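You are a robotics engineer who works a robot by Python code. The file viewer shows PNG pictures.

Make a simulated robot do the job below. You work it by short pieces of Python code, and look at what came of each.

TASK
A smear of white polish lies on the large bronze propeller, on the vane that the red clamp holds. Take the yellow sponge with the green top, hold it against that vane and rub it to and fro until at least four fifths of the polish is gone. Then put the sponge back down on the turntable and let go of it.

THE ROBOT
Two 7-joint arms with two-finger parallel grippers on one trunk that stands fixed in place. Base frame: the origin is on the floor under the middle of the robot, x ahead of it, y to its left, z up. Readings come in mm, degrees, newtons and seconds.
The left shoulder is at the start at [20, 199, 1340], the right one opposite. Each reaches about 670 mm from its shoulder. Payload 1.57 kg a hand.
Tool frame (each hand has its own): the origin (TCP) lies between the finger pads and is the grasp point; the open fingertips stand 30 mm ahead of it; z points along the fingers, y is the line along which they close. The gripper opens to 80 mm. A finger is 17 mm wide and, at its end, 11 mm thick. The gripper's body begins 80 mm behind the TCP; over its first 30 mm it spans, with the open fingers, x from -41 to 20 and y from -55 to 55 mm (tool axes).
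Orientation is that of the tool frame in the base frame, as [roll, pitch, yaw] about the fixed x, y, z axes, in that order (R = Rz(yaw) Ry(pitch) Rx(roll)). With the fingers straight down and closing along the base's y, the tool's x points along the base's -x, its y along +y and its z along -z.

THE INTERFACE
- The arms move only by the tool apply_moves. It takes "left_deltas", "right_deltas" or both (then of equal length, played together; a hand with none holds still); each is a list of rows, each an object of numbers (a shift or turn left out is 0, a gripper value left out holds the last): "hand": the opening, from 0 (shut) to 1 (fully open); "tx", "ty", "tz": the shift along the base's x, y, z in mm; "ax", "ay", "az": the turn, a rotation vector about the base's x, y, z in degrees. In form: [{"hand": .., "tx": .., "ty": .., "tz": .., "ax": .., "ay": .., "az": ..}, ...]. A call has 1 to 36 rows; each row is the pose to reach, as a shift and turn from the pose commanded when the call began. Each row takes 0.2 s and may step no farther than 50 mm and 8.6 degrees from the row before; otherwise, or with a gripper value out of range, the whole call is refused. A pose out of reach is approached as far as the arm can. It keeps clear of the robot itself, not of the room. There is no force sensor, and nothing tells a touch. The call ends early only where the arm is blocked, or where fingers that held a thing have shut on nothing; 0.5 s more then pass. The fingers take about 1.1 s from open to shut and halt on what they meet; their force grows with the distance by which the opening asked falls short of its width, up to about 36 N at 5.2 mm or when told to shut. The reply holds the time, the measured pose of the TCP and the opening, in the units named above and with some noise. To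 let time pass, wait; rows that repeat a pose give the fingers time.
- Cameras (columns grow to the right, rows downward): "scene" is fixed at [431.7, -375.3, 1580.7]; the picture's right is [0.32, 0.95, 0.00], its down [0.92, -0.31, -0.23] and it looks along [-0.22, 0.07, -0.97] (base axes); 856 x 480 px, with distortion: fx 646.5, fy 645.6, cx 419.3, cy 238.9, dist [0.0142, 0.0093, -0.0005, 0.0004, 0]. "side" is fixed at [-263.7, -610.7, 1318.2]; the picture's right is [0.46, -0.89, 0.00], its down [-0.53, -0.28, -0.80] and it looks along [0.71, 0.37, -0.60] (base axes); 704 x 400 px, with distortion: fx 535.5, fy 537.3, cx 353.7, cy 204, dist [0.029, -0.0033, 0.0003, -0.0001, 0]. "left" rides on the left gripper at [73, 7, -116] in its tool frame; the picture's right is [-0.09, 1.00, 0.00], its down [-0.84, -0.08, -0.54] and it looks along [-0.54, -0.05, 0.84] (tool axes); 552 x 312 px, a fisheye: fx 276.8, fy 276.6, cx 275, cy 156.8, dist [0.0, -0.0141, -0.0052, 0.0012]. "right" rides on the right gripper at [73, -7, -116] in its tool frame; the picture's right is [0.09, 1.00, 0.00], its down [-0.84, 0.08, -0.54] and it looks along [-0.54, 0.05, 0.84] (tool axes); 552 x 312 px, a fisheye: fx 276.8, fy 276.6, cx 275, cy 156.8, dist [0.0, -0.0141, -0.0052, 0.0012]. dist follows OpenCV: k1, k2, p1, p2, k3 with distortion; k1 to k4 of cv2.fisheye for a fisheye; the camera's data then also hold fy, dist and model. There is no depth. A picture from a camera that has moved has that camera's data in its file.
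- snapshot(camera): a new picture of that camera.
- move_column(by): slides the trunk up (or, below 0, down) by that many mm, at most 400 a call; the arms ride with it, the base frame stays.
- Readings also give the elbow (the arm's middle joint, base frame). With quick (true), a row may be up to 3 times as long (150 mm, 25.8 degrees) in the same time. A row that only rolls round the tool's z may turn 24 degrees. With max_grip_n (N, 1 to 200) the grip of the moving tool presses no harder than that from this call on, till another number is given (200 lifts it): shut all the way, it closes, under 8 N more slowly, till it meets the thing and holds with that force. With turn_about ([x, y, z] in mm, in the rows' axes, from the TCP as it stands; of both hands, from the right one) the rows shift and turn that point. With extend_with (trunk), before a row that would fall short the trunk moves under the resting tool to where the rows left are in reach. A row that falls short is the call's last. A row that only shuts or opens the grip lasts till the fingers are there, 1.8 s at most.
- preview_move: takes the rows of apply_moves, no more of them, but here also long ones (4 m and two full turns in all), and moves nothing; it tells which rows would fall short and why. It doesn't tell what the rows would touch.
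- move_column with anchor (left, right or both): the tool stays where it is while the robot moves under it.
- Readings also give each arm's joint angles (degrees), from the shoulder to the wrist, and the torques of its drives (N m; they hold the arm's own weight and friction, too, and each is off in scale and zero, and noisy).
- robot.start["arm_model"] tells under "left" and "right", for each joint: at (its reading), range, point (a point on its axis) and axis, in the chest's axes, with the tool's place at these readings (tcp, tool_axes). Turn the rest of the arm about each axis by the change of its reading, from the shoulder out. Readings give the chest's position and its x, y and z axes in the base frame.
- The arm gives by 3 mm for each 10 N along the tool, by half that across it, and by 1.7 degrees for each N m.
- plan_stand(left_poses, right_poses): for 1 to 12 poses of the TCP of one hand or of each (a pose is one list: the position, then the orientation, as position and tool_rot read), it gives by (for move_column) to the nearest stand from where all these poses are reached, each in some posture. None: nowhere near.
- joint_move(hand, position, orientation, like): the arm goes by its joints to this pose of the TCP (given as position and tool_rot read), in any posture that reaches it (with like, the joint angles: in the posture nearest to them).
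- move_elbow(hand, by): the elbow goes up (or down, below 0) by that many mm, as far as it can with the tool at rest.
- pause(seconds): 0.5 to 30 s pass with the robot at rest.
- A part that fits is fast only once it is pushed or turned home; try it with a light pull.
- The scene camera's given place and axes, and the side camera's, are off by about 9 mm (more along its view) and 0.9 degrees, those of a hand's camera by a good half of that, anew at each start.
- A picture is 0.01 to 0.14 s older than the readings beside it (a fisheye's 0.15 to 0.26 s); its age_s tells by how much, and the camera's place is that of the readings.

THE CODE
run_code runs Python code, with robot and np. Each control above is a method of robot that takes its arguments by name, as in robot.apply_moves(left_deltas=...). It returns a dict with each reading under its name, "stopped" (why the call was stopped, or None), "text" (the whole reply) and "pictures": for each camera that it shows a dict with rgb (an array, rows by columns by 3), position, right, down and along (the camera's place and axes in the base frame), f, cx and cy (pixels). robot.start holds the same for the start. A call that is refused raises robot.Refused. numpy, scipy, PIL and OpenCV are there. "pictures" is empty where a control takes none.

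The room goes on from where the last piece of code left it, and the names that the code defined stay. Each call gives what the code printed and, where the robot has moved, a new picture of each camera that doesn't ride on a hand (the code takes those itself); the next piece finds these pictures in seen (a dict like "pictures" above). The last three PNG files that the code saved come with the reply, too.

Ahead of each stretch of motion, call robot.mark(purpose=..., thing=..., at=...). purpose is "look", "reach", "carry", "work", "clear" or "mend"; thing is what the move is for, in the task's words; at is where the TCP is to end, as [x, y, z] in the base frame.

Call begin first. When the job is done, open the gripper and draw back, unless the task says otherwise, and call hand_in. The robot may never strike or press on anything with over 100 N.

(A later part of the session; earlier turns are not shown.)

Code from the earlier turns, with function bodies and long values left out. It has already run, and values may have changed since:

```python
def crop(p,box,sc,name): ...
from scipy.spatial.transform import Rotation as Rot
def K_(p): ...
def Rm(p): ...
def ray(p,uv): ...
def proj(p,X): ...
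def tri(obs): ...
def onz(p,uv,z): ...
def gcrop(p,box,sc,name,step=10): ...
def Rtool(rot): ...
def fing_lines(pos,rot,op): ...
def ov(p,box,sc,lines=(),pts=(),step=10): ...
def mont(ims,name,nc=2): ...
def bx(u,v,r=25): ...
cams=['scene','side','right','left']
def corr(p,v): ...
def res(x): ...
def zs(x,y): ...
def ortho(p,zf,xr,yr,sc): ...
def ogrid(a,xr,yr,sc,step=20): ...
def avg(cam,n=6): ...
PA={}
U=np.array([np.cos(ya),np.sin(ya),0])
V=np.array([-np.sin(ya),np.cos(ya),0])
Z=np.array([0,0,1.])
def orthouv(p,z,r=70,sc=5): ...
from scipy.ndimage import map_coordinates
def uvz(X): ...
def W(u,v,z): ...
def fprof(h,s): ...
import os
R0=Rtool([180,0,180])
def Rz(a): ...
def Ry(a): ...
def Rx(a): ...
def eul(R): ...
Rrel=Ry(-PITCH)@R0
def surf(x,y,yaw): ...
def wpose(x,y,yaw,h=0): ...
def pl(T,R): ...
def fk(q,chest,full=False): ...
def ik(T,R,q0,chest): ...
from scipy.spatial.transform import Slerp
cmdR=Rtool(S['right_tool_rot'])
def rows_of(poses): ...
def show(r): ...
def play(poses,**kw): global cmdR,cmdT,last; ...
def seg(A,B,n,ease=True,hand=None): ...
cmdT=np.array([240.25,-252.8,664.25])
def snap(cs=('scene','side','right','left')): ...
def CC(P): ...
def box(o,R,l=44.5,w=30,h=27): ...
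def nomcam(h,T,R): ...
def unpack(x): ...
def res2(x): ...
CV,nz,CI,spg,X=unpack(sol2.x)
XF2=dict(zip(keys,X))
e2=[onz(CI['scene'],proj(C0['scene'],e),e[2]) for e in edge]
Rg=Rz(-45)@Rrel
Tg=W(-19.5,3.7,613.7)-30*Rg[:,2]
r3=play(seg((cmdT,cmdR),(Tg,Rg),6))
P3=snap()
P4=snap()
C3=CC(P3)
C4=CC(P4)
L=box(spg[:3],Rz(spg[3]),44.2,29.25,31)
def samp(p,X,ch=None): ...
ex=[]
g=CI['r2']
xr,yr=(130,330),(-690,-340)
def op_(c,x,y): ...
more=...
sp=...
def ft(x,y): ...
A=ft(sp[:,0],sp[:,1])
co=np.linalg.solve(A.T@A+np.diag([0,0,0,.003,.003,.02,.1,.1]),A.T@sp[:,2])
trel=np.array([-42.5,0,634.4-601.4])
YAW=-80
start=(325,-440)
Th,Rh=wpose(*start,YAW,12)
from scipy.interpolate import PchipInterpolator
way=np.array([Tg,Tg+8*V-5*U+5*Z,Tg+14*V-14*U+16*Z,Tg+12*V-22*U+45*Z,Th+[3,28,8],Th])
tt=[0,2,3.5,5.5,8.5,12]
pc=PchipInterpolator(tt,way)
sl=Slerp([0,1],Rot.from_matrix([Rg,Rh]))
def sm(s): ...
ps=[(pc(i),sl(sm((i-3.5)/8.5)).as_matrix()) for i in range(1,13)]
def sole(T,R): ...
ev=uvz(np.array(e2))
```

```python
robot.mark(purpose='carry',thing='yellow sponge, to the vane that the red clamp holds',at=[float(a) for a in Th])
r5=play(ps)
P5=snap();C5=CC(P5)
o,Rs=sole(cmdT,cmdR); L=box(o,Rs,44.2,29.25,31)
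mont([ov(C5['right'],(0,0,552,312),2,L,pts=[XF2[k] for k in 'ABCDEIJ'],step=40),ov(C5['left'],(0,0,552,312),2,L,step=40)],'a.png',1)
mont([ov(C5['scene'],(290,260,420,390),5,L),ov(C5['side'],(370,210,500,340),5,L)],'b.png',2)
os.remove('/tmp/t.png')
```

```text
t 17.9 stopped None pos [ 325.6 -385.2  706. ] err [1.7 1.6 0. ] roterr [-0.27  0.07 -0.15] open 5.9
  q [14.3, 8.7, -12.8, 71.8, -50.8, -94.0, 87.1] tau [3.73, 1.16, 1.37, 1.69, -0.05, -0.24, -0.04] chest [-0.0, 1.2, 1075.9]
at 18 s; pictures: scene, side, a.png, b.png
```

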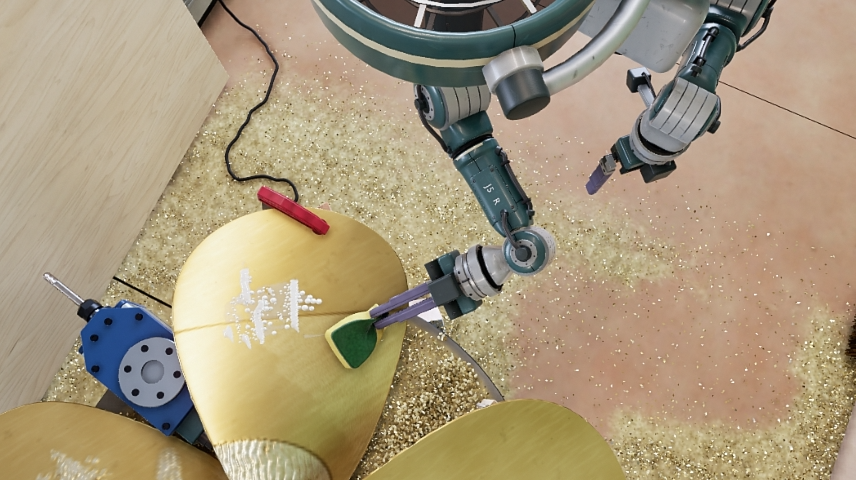

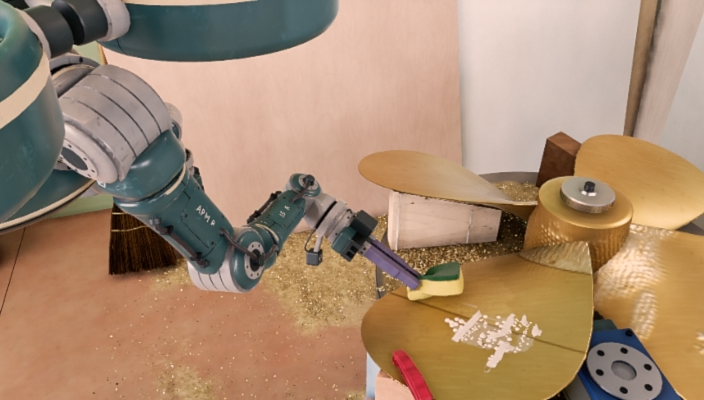

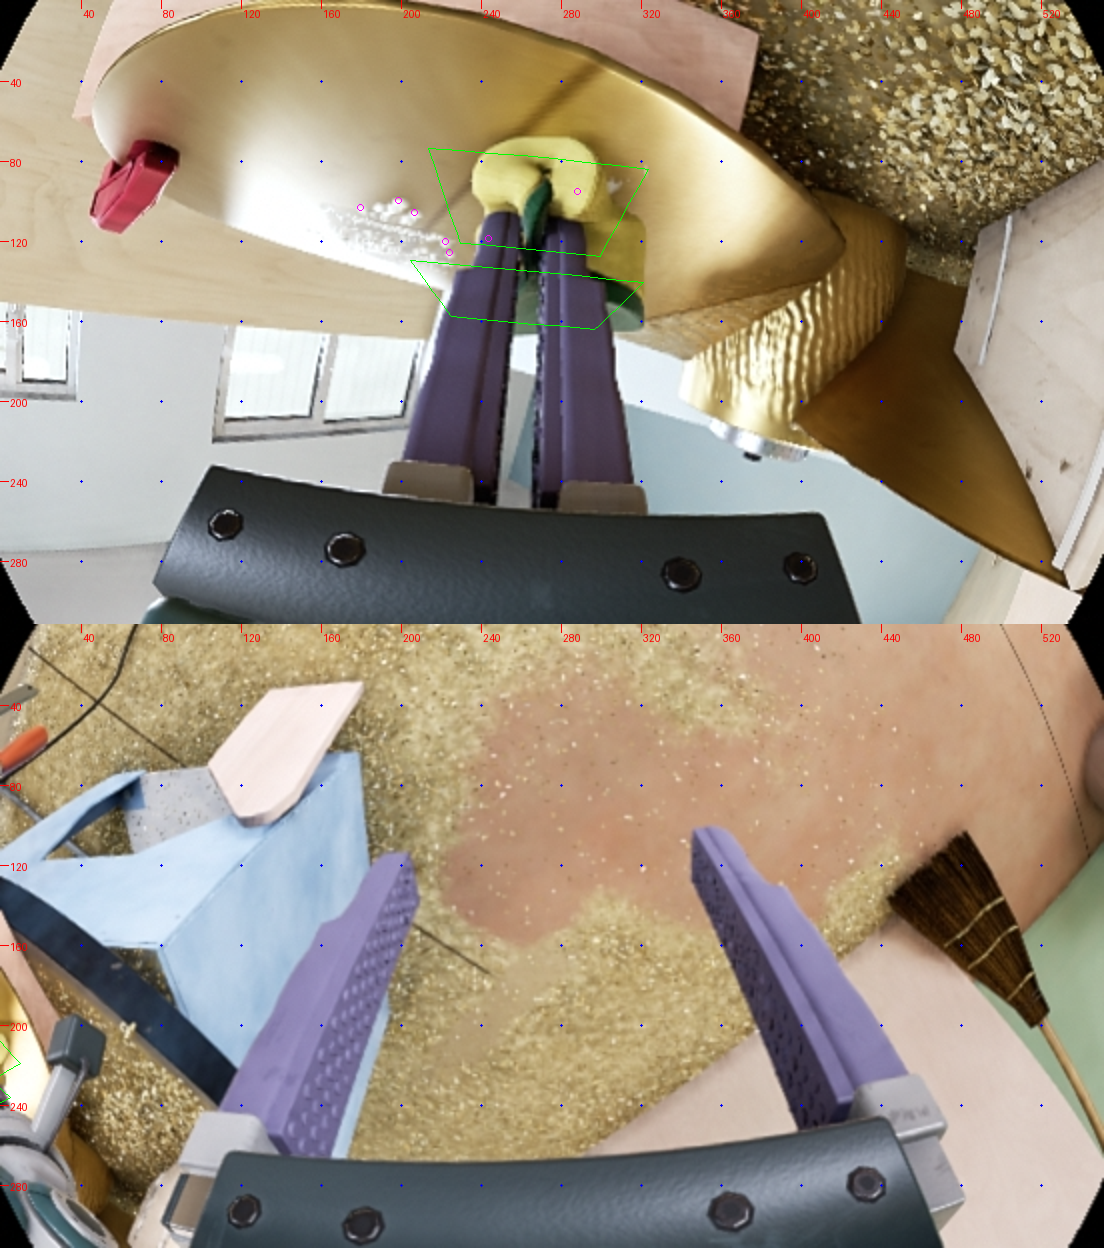

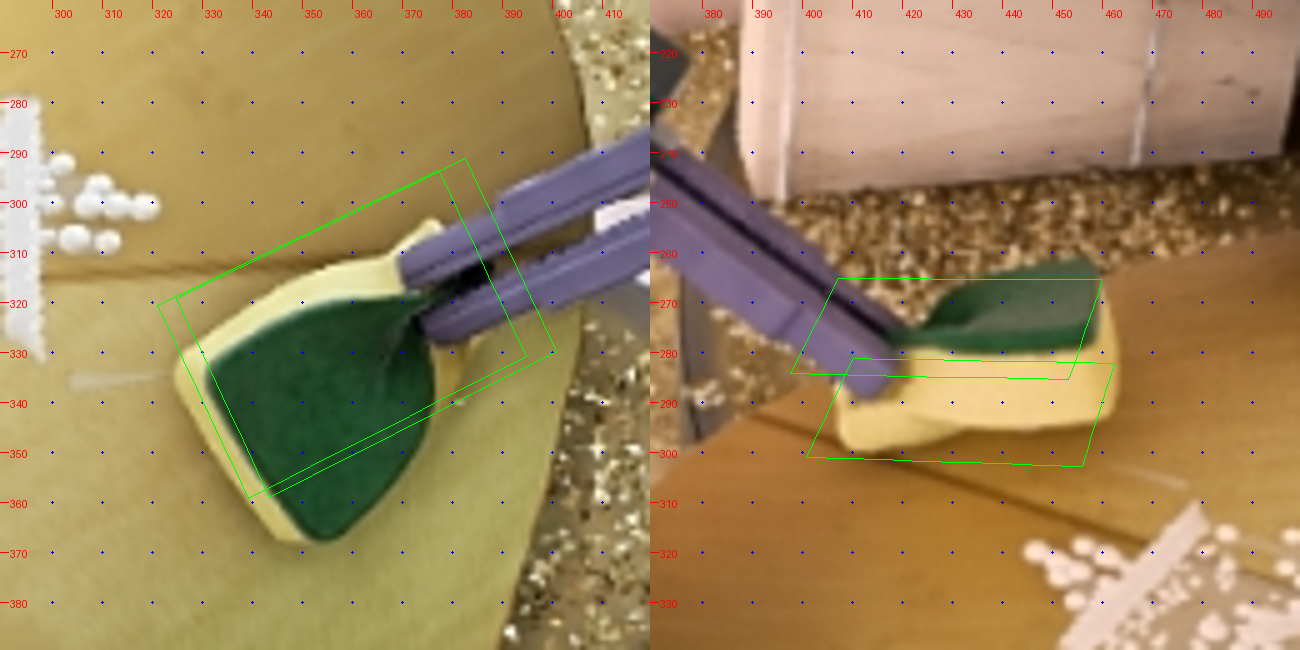

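```python
for n,a,b in (('far bottom -v',(325,332),(461,292)),('near bottom -v',(376,303.5),(409,299)),('far top -v',(331,334),(458,274.5)),('far top +v',(354,368),(456,261))):
    X,e=tri([(C5['scene'],a),(C5['side'],b)]); print(n,(Rs.T@(X-o)).round(1),e)
print('tip',(Rs.T@(cmdT+30*cmdR[:,2]-o)).round(1))
for x,y in ((262,-545),(255,-560),(250,-570)): print(np.degrees(np.arccos(surf(x,y,-85)[1][2,2])))
```

```text
far bottom -v [ 48.8 -12.9   8.9] [array([-0.8,  0.6]), array([-0.9, -0.1])]
near bottom -v [-36.1 -16.9  -4.1] [array([-0.8,  0.6]), array([-0.9, -0.1])]
far top -v [47.3 -7.9 37.2] [array([-0.7,  0.5]), array([-0.7, -0.1])]
far top +v [35.3 46.3 29.3] [array([ 0.6, -0.4]), array([0.6, 0. ])]
tip [-20.6  -0.   12.5]
14.731988460181281
14.269107140959262
13.934039960130873
at 18 s; pictures: none, as the robot has not moved
```

```python
def wpose2(x,y,yaw,h,dp):
    T,R=wpose(x,y,yaw,h); o,Rs=surf(x,y,yaw); Q=Rot.from_rotvec(Rs[:,1]*dp,degrees=True).as_matrix(); c=o+Rs@[-30,0,h]
    return c+Q@(T-c),Q@R
ps=[]
for i in range(1,10):
    s=sm(i/7.5); h=np.interp(i,[0,2,5,7,8,9],[12,17,17,10,5,2.5])
    ps.append(wpose2(325+(252-325)*s,-440-120*s,-80-10*s,h,4*s))
robot.mark(purpose='mend',thing='yellow sponge: lay it on the vane to grip its middle',at=[float(a) for a in ps[-1][0]])
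r6=play(ps)
if not r6['stopped']: r7=play([(cmdT,cmdR,1.0)])
P7=snap(('scene','side','right'));C7=CC(P7)
o,Rs=surf(252,-560,-90); L=box(o,Rs,44.2,29.25,31)
ov(C7['right'],(0,0,552,312),2,L,step=40).save('a.png')
mont([ov(C7['scene'],(200,230,330,360),5,L),ov(C7['side'],(430,260,560,390),5,L)],'b.png',2)
os.remove('/tmp/t.png')
```

```text
t 20.3 stopped None pos [ 257.3 -507.9  743.9] err [3.6 4.4 4.6] roterr [-0.3  -0.72  0.29] open 5.9
  q [-1.4, 24.0, 8.6, 94.6, -33.0, -89.7, 80.0] tau [-0.22, 1.96, 2.56, -1.44, 1.42, -0.87, -0.05] chest [1.1, 0.8, 1074.4]
t 21.8 stopped None pos [ 253.4 -511.9  739.7] err [-0.3  0.4  0.4] roterr [-0.06  0.33 -0.31] open 79.5
  q [-0.8, 24.0, 8.5, 92.5, -32.9, -89.3, 80.3] tau [3.48, 3.93, 1.54, 2.53, -1.13, 0.01, -0.01] chest [-0.0, 0.3, 1074.5]
at 22 s; pictures: scene, side, a.png, b.png
```

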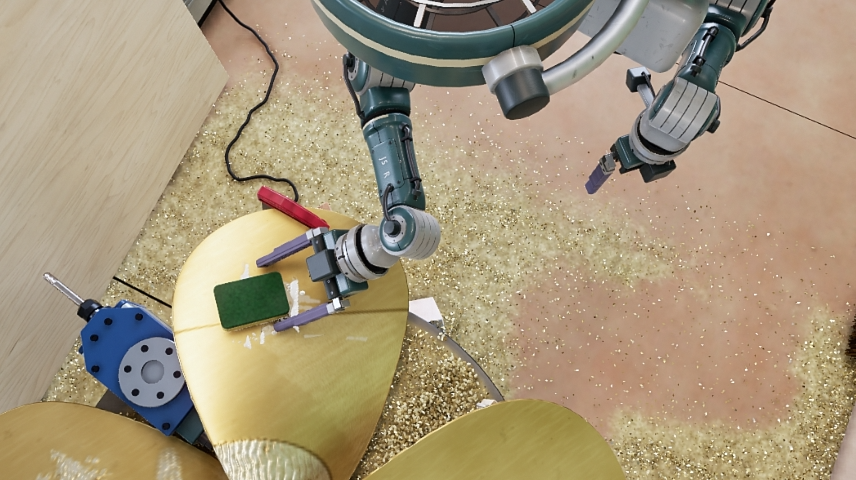

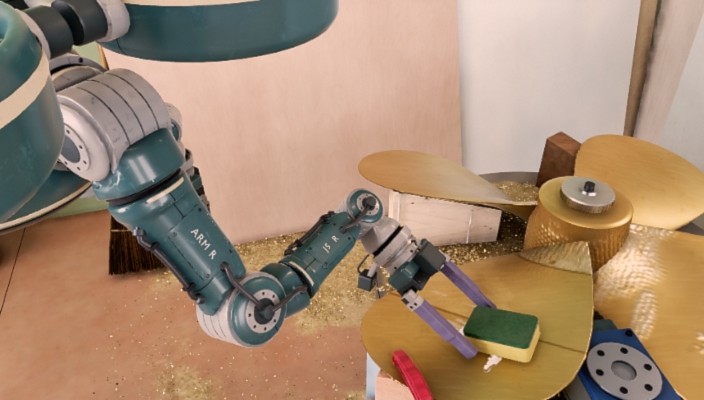

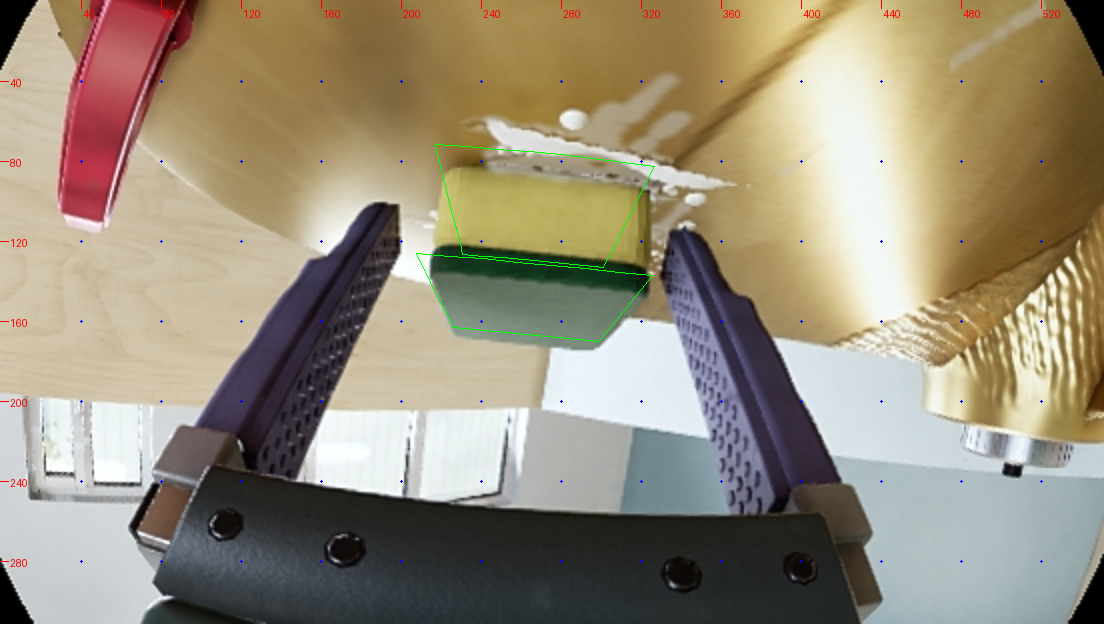

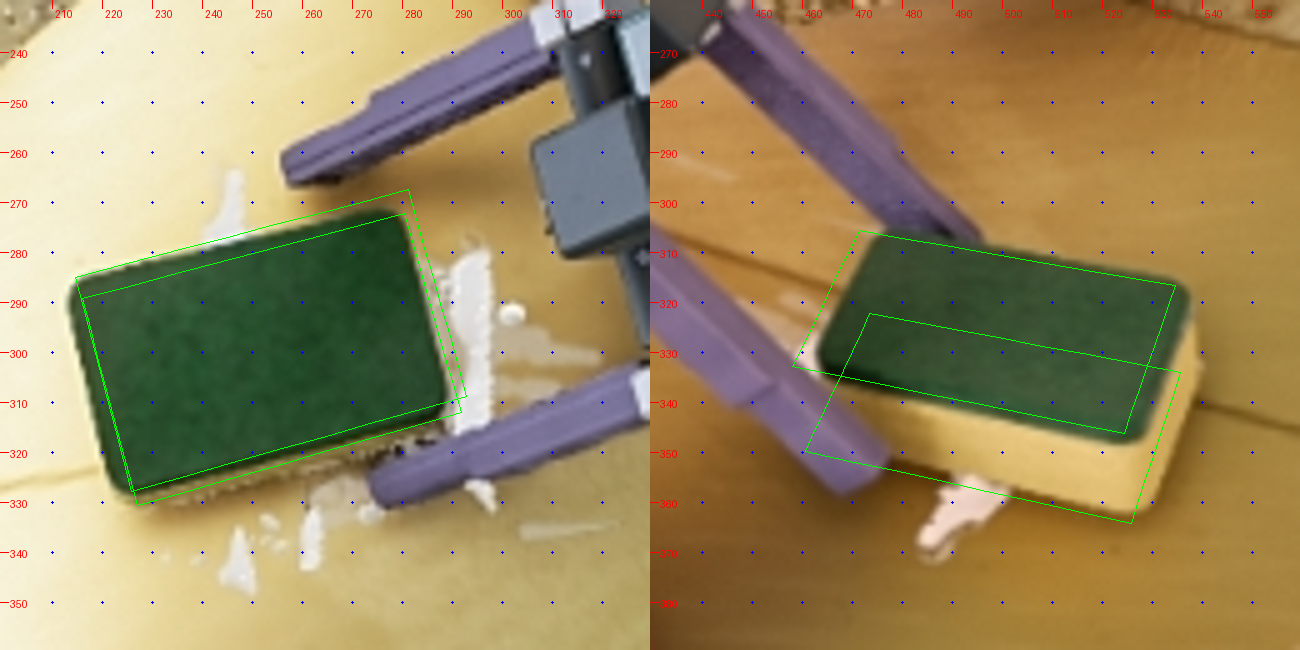

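```python
PITCH=30; Rrel=Ry(-PITCH)@R0
trel=np.array([4,0,12.5])-30*Rrel[:,2]
q=np.array(last['right_joint angles']);ch=np.array(last['chest position'])
for x,y,yaw in ((252,-563,-90),(290,-610,-88),(330,-440,-80),(225,-500,-88),(220,-610,-90)):
    q2,e=ik(*wpose(x,y,yaw,-3),q,ch); print(x,y,q2.round(),round(e,1))
T,R=wpose(252.5,-563.5,-90.5,0)
print(robot.preview_move(right_deltas=rows_of([(T,R)]+[wpose(x,y,yaw,-3) for x,y,yaw in ((290,-610,-88),(290,-470,-80),(330,-440,-75),(235,-490,-80),(220,-610,-88))]))['text'])
```

```text
252 -563 [  2.  30.  19.  91. -15. -90.  68.] 0.0
290 -610 [ 10.  35.  19.  78. -12. -78.  67.] 0.0
330 -440 [ 18.  13.  -2.  75. -33. -93.  74.] 0.0
225 -500 [ -6.  22.  15. 105. -21. -98.  71.] 0.0
220 -610 [ -2.  35.  29.  89.  -6. -86.  62.] 0.0
every row is in reach
at 22 s; pictures: scene, side
```

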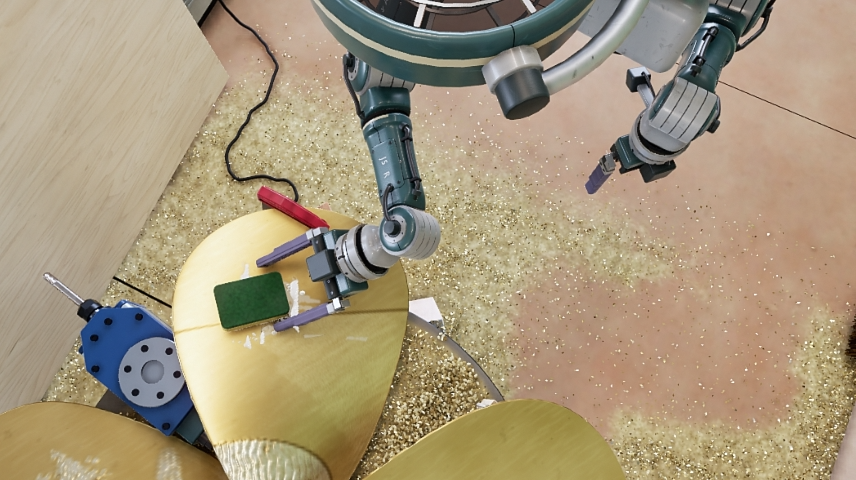

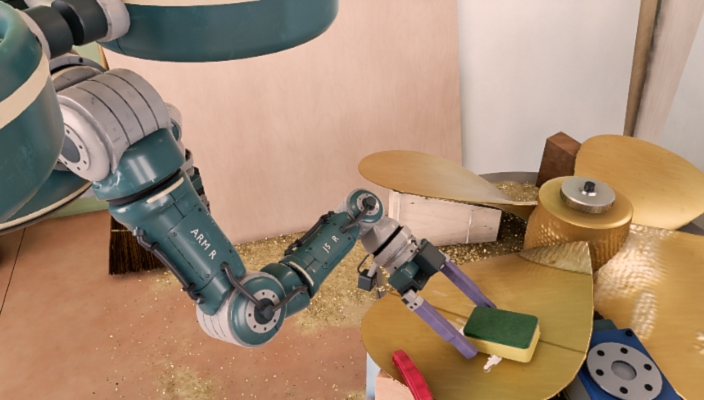

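```python
robot.mark(purpose='mend',thing='yellow sponge: grip its middle',at=[float(a) for a in T])
ps=seg((cmdT,cmdR),(T,R),5)+[(T,R,36/80)]
r8=play(ps)
def view(x,y,yaw,h=0):
    global PL,CL
    PL=snap(('scene','side','right'));CL=CC(PL)
    o,Rs=surf(x,y,yaw); L=box(o+h*Rs[:,2],Rs,44.2,29.25,31)
    ov(CL['right'],(0,0,552,312),2,step=40).save('a.png')
    mont([ov(CL['scene'],(165,215,395,395),4,L,step=40),ov(CL['side'],(390,250,620,400),4,L,step=40)],'b.png',1)
    os.remove('/tmp/t.png')
view(252.5,-563.5,-90.5)
```

```text
t 24.7 stopped stopped in row 6 (right hand): the held thing left the tool; the commanded pose is now the measured one pos [ 254.1 -543.9  750.5] err [-0.2 -0.3  1.2] roterr [-0.08 -0.19 -0.05] open 29.1
  q [2.8, 29.1, 19.6, 91.6, -15.5, -90.6, 68.0] tau [3.87, 4.53, 1.67, 2.11, -0.46, 0.08, 0.0] chest [0.1, 0.2, 1074.5]
time: 24.7
left_position: [241.0, -7.5, 711.7]
left_tool_rot: [180.0, 0.0, 180.0]
left_opening: 79.9
left_joint angles: [15.5, -7.2, -46.0, 99.0, 6.8, -114.7, 49.0]
left_joint torques: [4.3, -4.24, 0.46, 3.19, 0.04, -0.07, -0.04]
left_elbow: [100.8, 150.7, 852.3]
right_position: [254.1, -543.9, 750.5]
right_tool_rot: [-177.1, 44.0, 90.9]
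right_opening: 29.1
right_joint angles: [2.8, 29.1, 19.6, 91.6, -15.5, -90.6, 68.0]
right_joint torques: [3.87, 4.53, 1.67, 2.11, -0.46, 0.08, 0.0]
right_elbow: [52.2, -323.2, 871.4]
right joints allow a turn about the tool's z of: [350.0, -290.0]
trunk travel left (down, up): [-450.0, 790.0]
chest position: [0.1, 0.2, 1074.5]
chest axes: [[1.0, 0.0, 0.0001], [0.0, 1.0, -0.0001], [-0.0001, 0.0001, 1.0]]
stopped in row 6 (right hand): the held thing left the tool; the commanded pose is now the measured one
at 25 s; pictures: scene, side, a.png, b.png
```

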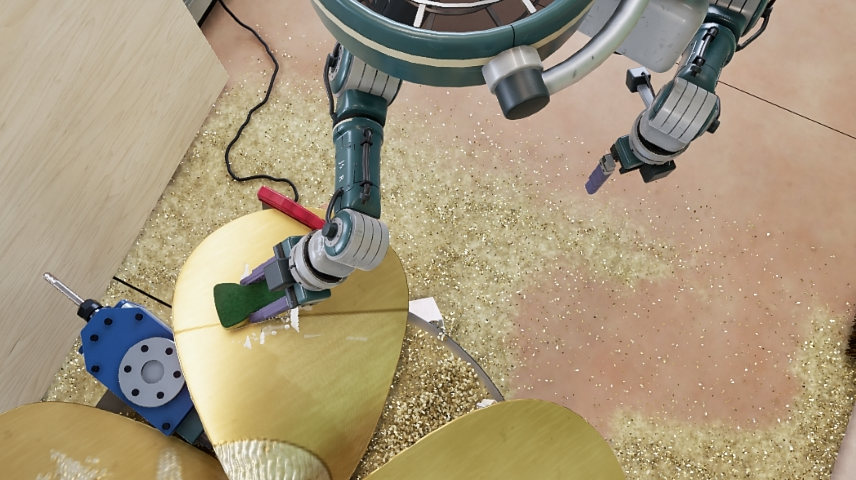

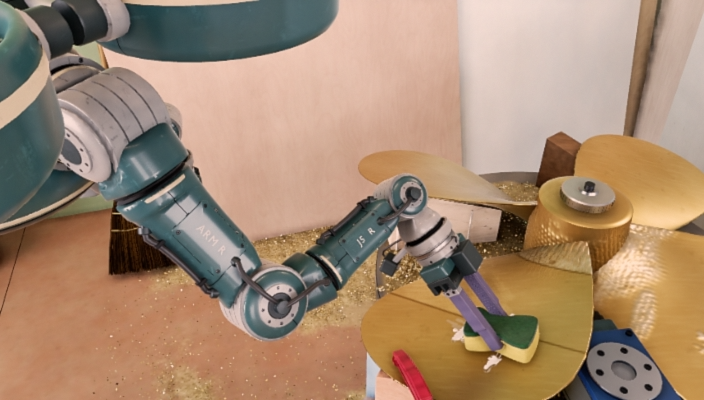

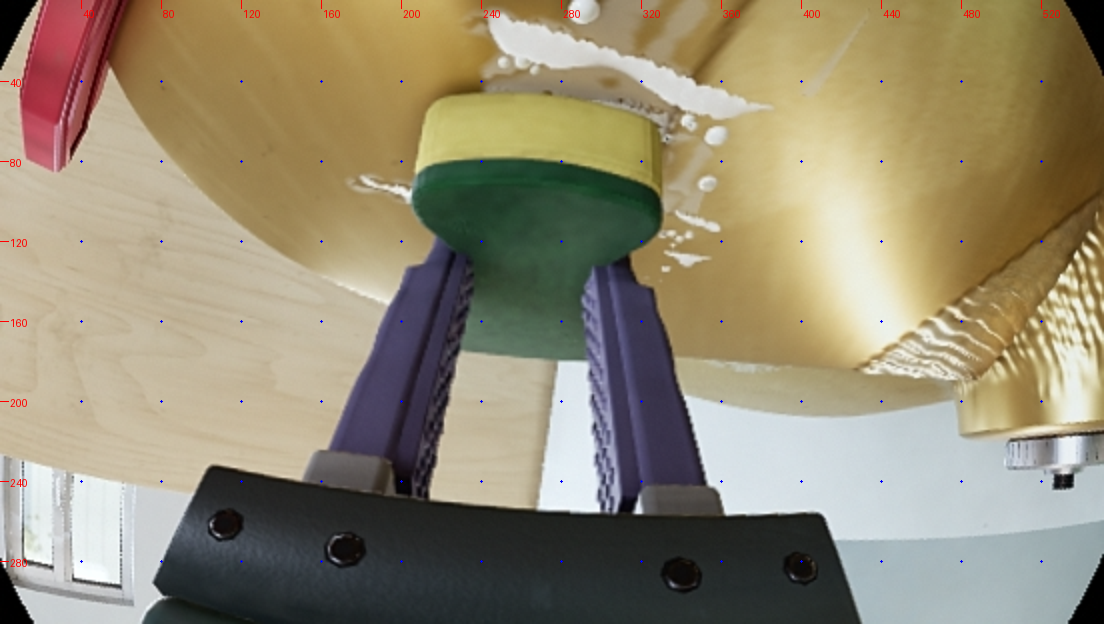

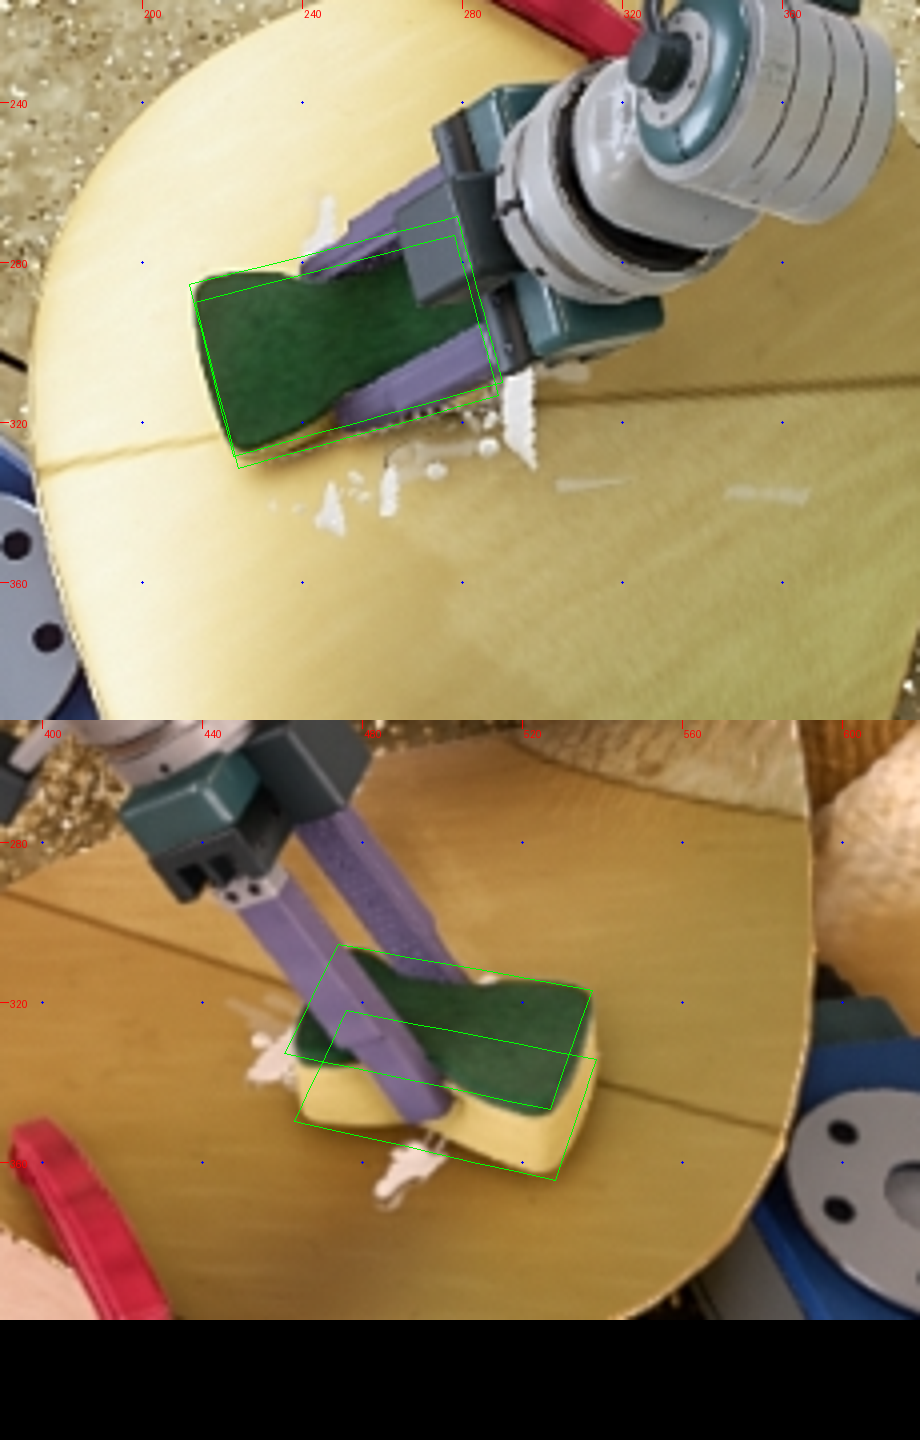

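```python
cmdT=(cmdT*2+np.array(r8['right_position']))/3
def yaw_at(x,y): return float(np.interp(y,[-570,-440],[-90,-80]))
cur=np.array([252.5,-563.5,0.3])
def strokes(wp,step=20):
    global cur
    ps=[];a=cur.copy()
    for b in wp:
        b=np.array(b,float); n=max(2,int(np.ceil(np.linalg.norm((b-a)[:2])/step)))
        for i in range(1,n+1):
            s=i/n; s=.5*s+.5*sm(s); c=a+(b-a)*s; ps.append(wpose(c[0],c[1],yaw_at(c[0],c[1]),c[2]))
        a=b
    return ps,a
ps,end=strokes([(252,-585,-3),(260,-490,-3),(252,-590,-3),(262,-485,-3)])
robot.mark(purpose='work',thing='rub the white polish off the vane with the sponge',at=[float(a) for a in ps[-1][0]])
r9=play(ps); cur=end
view(cur[0],cur[1],yaw_at(*cur[:2]))
```

```text
t 25.8 stopped stopped in row 4 (right hand): the held thing left the tool; the commanded pose is now the measured one pos [ 255.2 -552.4  749.5] err [ -8.6 -87.   24.1] roterr [ 0.16 -4.44 -5.35] open 37.3
  q [2.7, 29.8, 20.5, 90.3, -14.9, -88.6, 67.1] tau [2.94, 4.19, 1.4, 1.92, -0.21, -0.05, 0.05] chest [0.1, 0.2, 1074.5]
time: 25.8
left_position: [241.0, -7.4, 711.7]
left_tool_rot: [180.0, 0.0, 180.0]
left_opening: 79.9
left_joint angles: [15.5, -7.2, -46.0, 98.9, 6.8, -114.7, 49.0]
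left_joint torques: [4.52, -4.66, 0.53, 3.18, 0.04, -0.07, -0.04]
left_elbow: [100.8, 150.7, 852.3]
right_position: [255.2, -552.4, 749.5]
right_tool_rot: [-177.4, 44.2, 91.4]
right_opening: 37.3
right_joint angles: [2.7, 29.8, 20.5, 90.3, -14.9, -88.6, 67.1]
right_joint torques: [2.94, 4.19, 1.4, 1.92, -0.21, -0.05, 0.05]
right_elbow: [57.7, -326.5, 875.0]
right joints allow a turn about the tool's z of: [350.0, -290.0]
trunk travel left (down, up): [-450.0, 790.0]
chest position: [0.1, 0.2, 1074.5]
chest axes: [[1.0, 0.0, 0.0001], [0.0, 1.0, 0.0], [-0.0001, 0.0, 1.0]]
stopped in row 4 (right hand): the held thing left the tool; the commanded pose is now the measured one
at 26 s; pictures: scene, side, a.png, b.png
```

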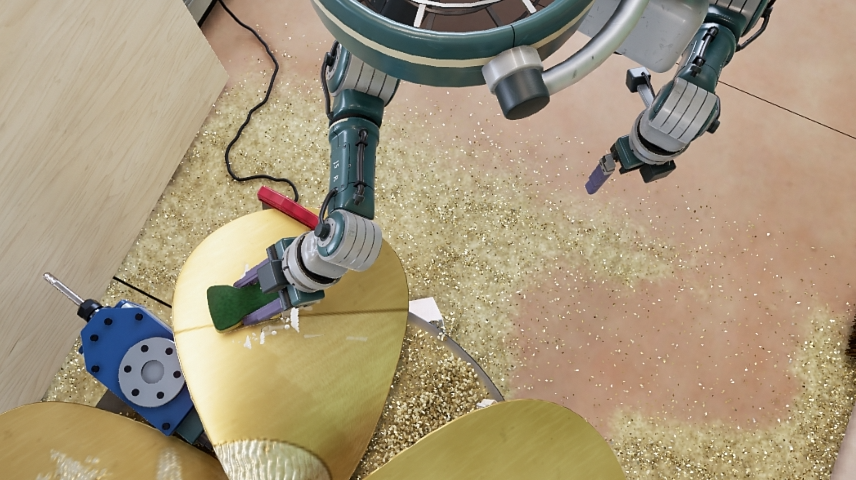

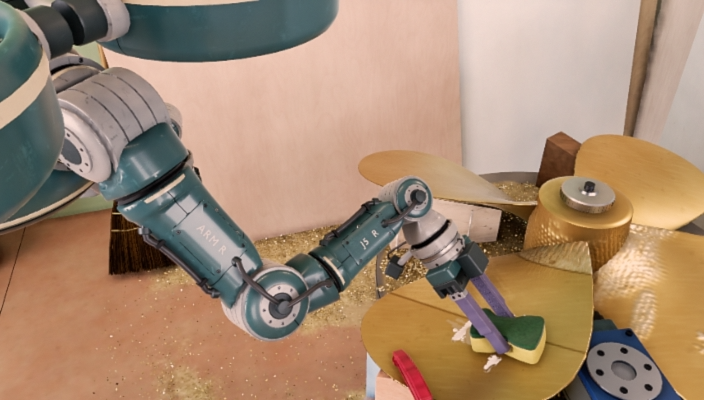

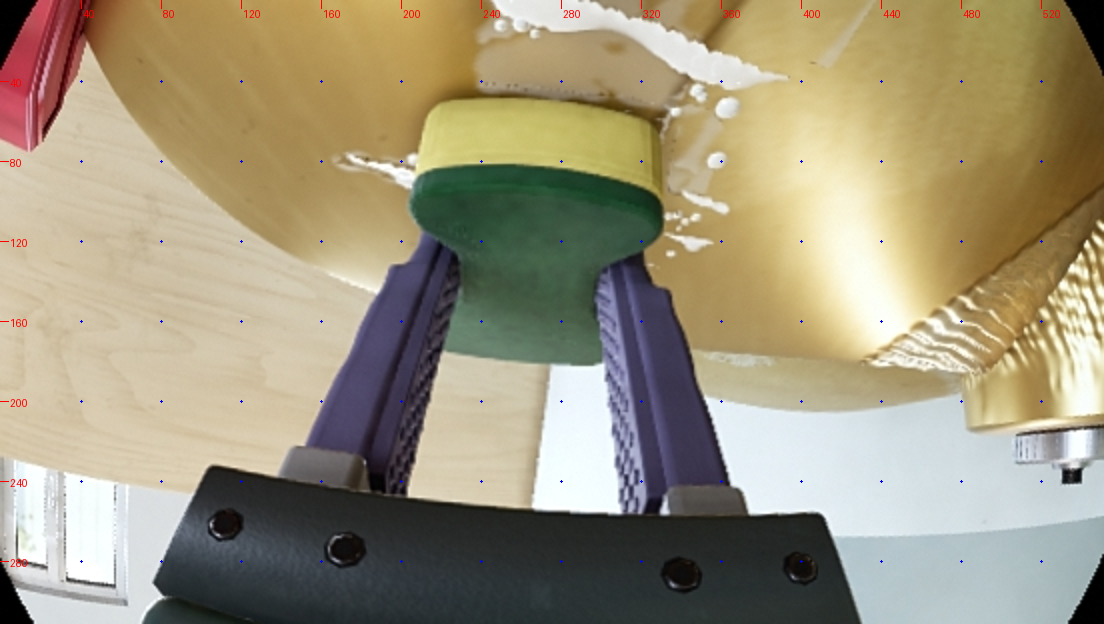

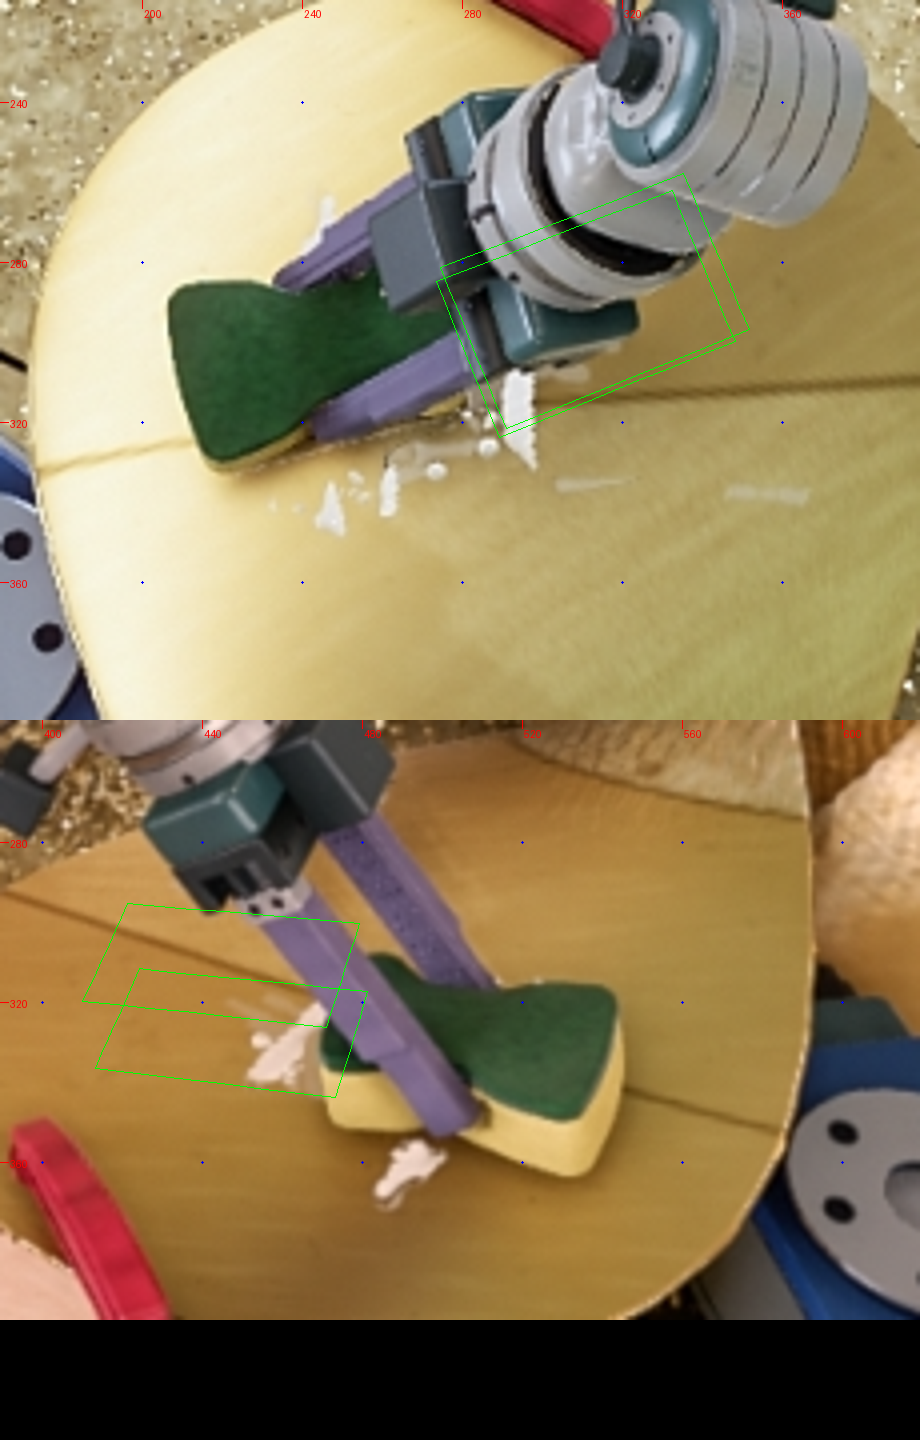

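```python
def sync(r):
    global cmdT,cmdR,cur
    cmdT=np.array(r['right_position'],float);cmdR=Rtool(r['right_tool_rot'])
    o,Rs=sole(cmdT,cmdR); h=(o[2]-surf(o[0],o[1],-90)[0][2])*Rs[2,2]; f=o-h*Rs[:,2]; cur=np.array([f[0],f[1],h]); print('cur',cur.round(1))
sync(r9)
robot.mark(purpose='mend',thing='yellow sponge: hold it with a set force',at=[float(a) for a in cmdT])
r10=play([(cmdT,cmdR,0)],max_grip_n=10)
if r10['stopped']: sync(r10)
view(cur[0],cur[1],yaw_at(*cur[:2]))
```

```text
cur [ 254.  -572.1   -1.8]
t 26.1 stopped None pos [ 255.3 -552.7  750. ] err [ 0.1 -0.3  0.5] roterr [-0.  -0.   0.2] open 37.3
  q [2.8, 29.9, 20.5, 90.3, -14.8, -88.7, 66.9] tau [3.9, 5.38, 1.93, 1.97, -0.36, 0.05, -0.02] chest [0.1, 0.2, 1074.5]
at 26 s; pictures: scene, side, a.png, b.png
```

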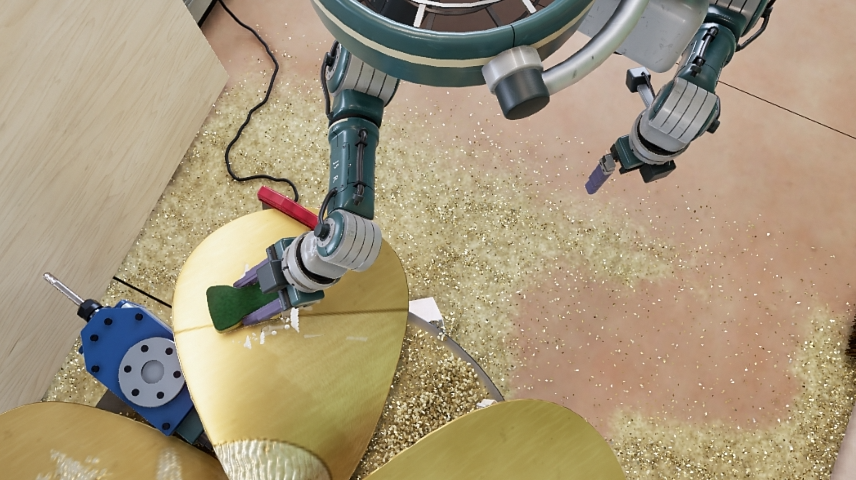

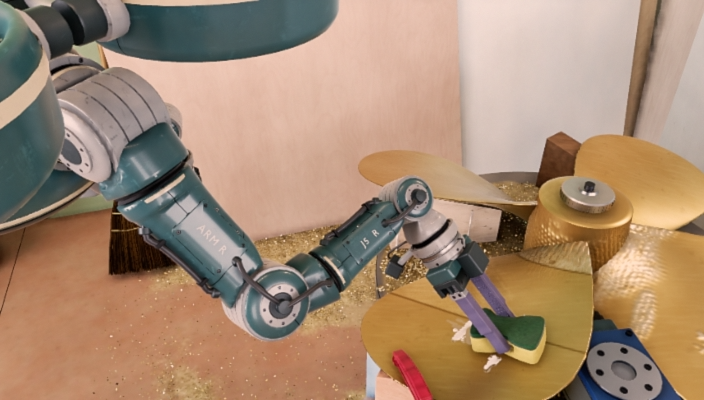

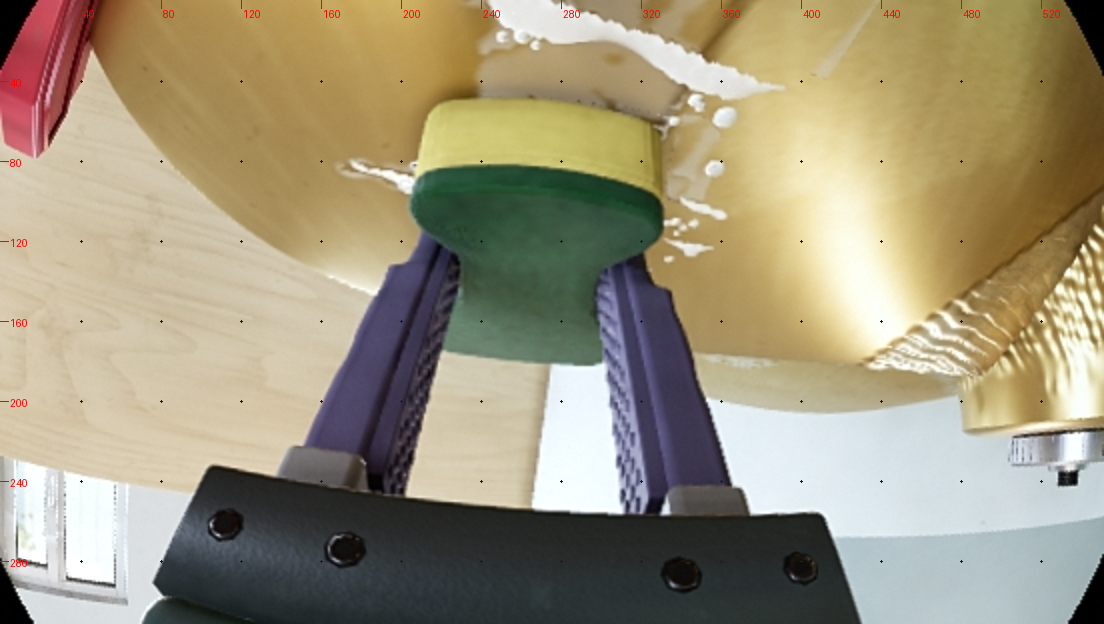

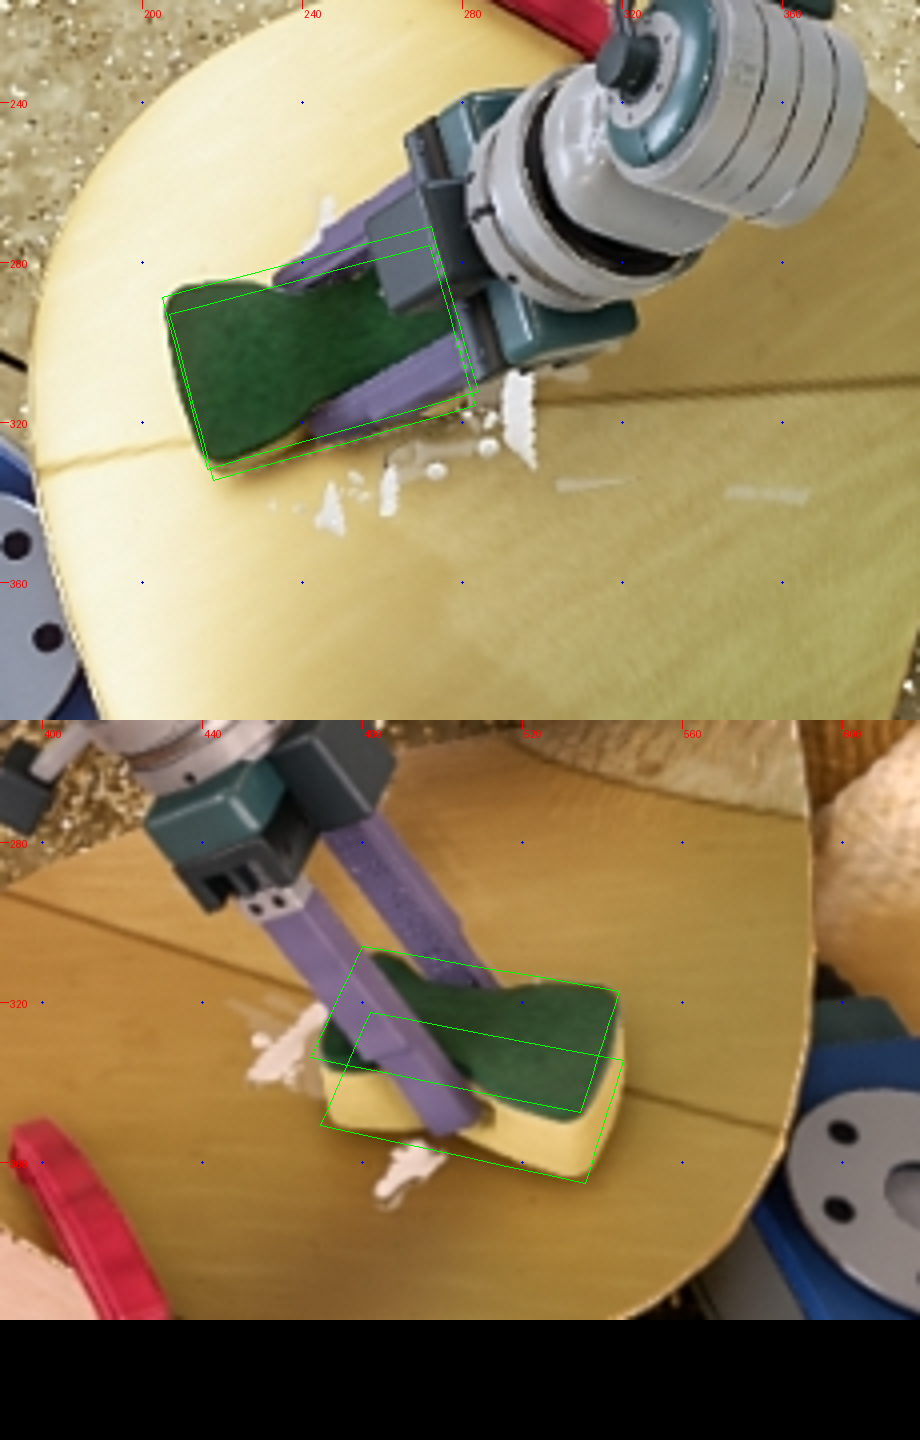

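```python
def rub(wp,step=20):
    global cur
    ps,end=strokes(wp,step); print(len(ps),'rows')
    robot.mark(purpose='work',thing='rub the white polish off the vane with the sponge',at=[float(a) for a in ps[-1][0]])
    r=play(ps); cur=end
    if r['stopped']: sync(r)
    return r
r11=rub([(260,-495,-3),(252,-590,-3),(264,-485,-3)])
view(cur[0],cur[1],yaw_at(*cur[:2]))
```

```text
15 rows
t 29.5 stopped None pos [ 264.2 -465.6  725.8] err [-1.6 -0.2  0.6] roterr [-0.06 -0.08 -0.1 ] open 37.3
  q [0.9, 20.3, 9.3, 98.6, -24.4, -95.7, 69.5] tau [3.77, 2.63, 1.18, 1.8, -0.12, -0.08, 0.01] chest [0.2, 0.1, 1074.8]
at 30 s; pictures: scene, side, a.png, b.png
```

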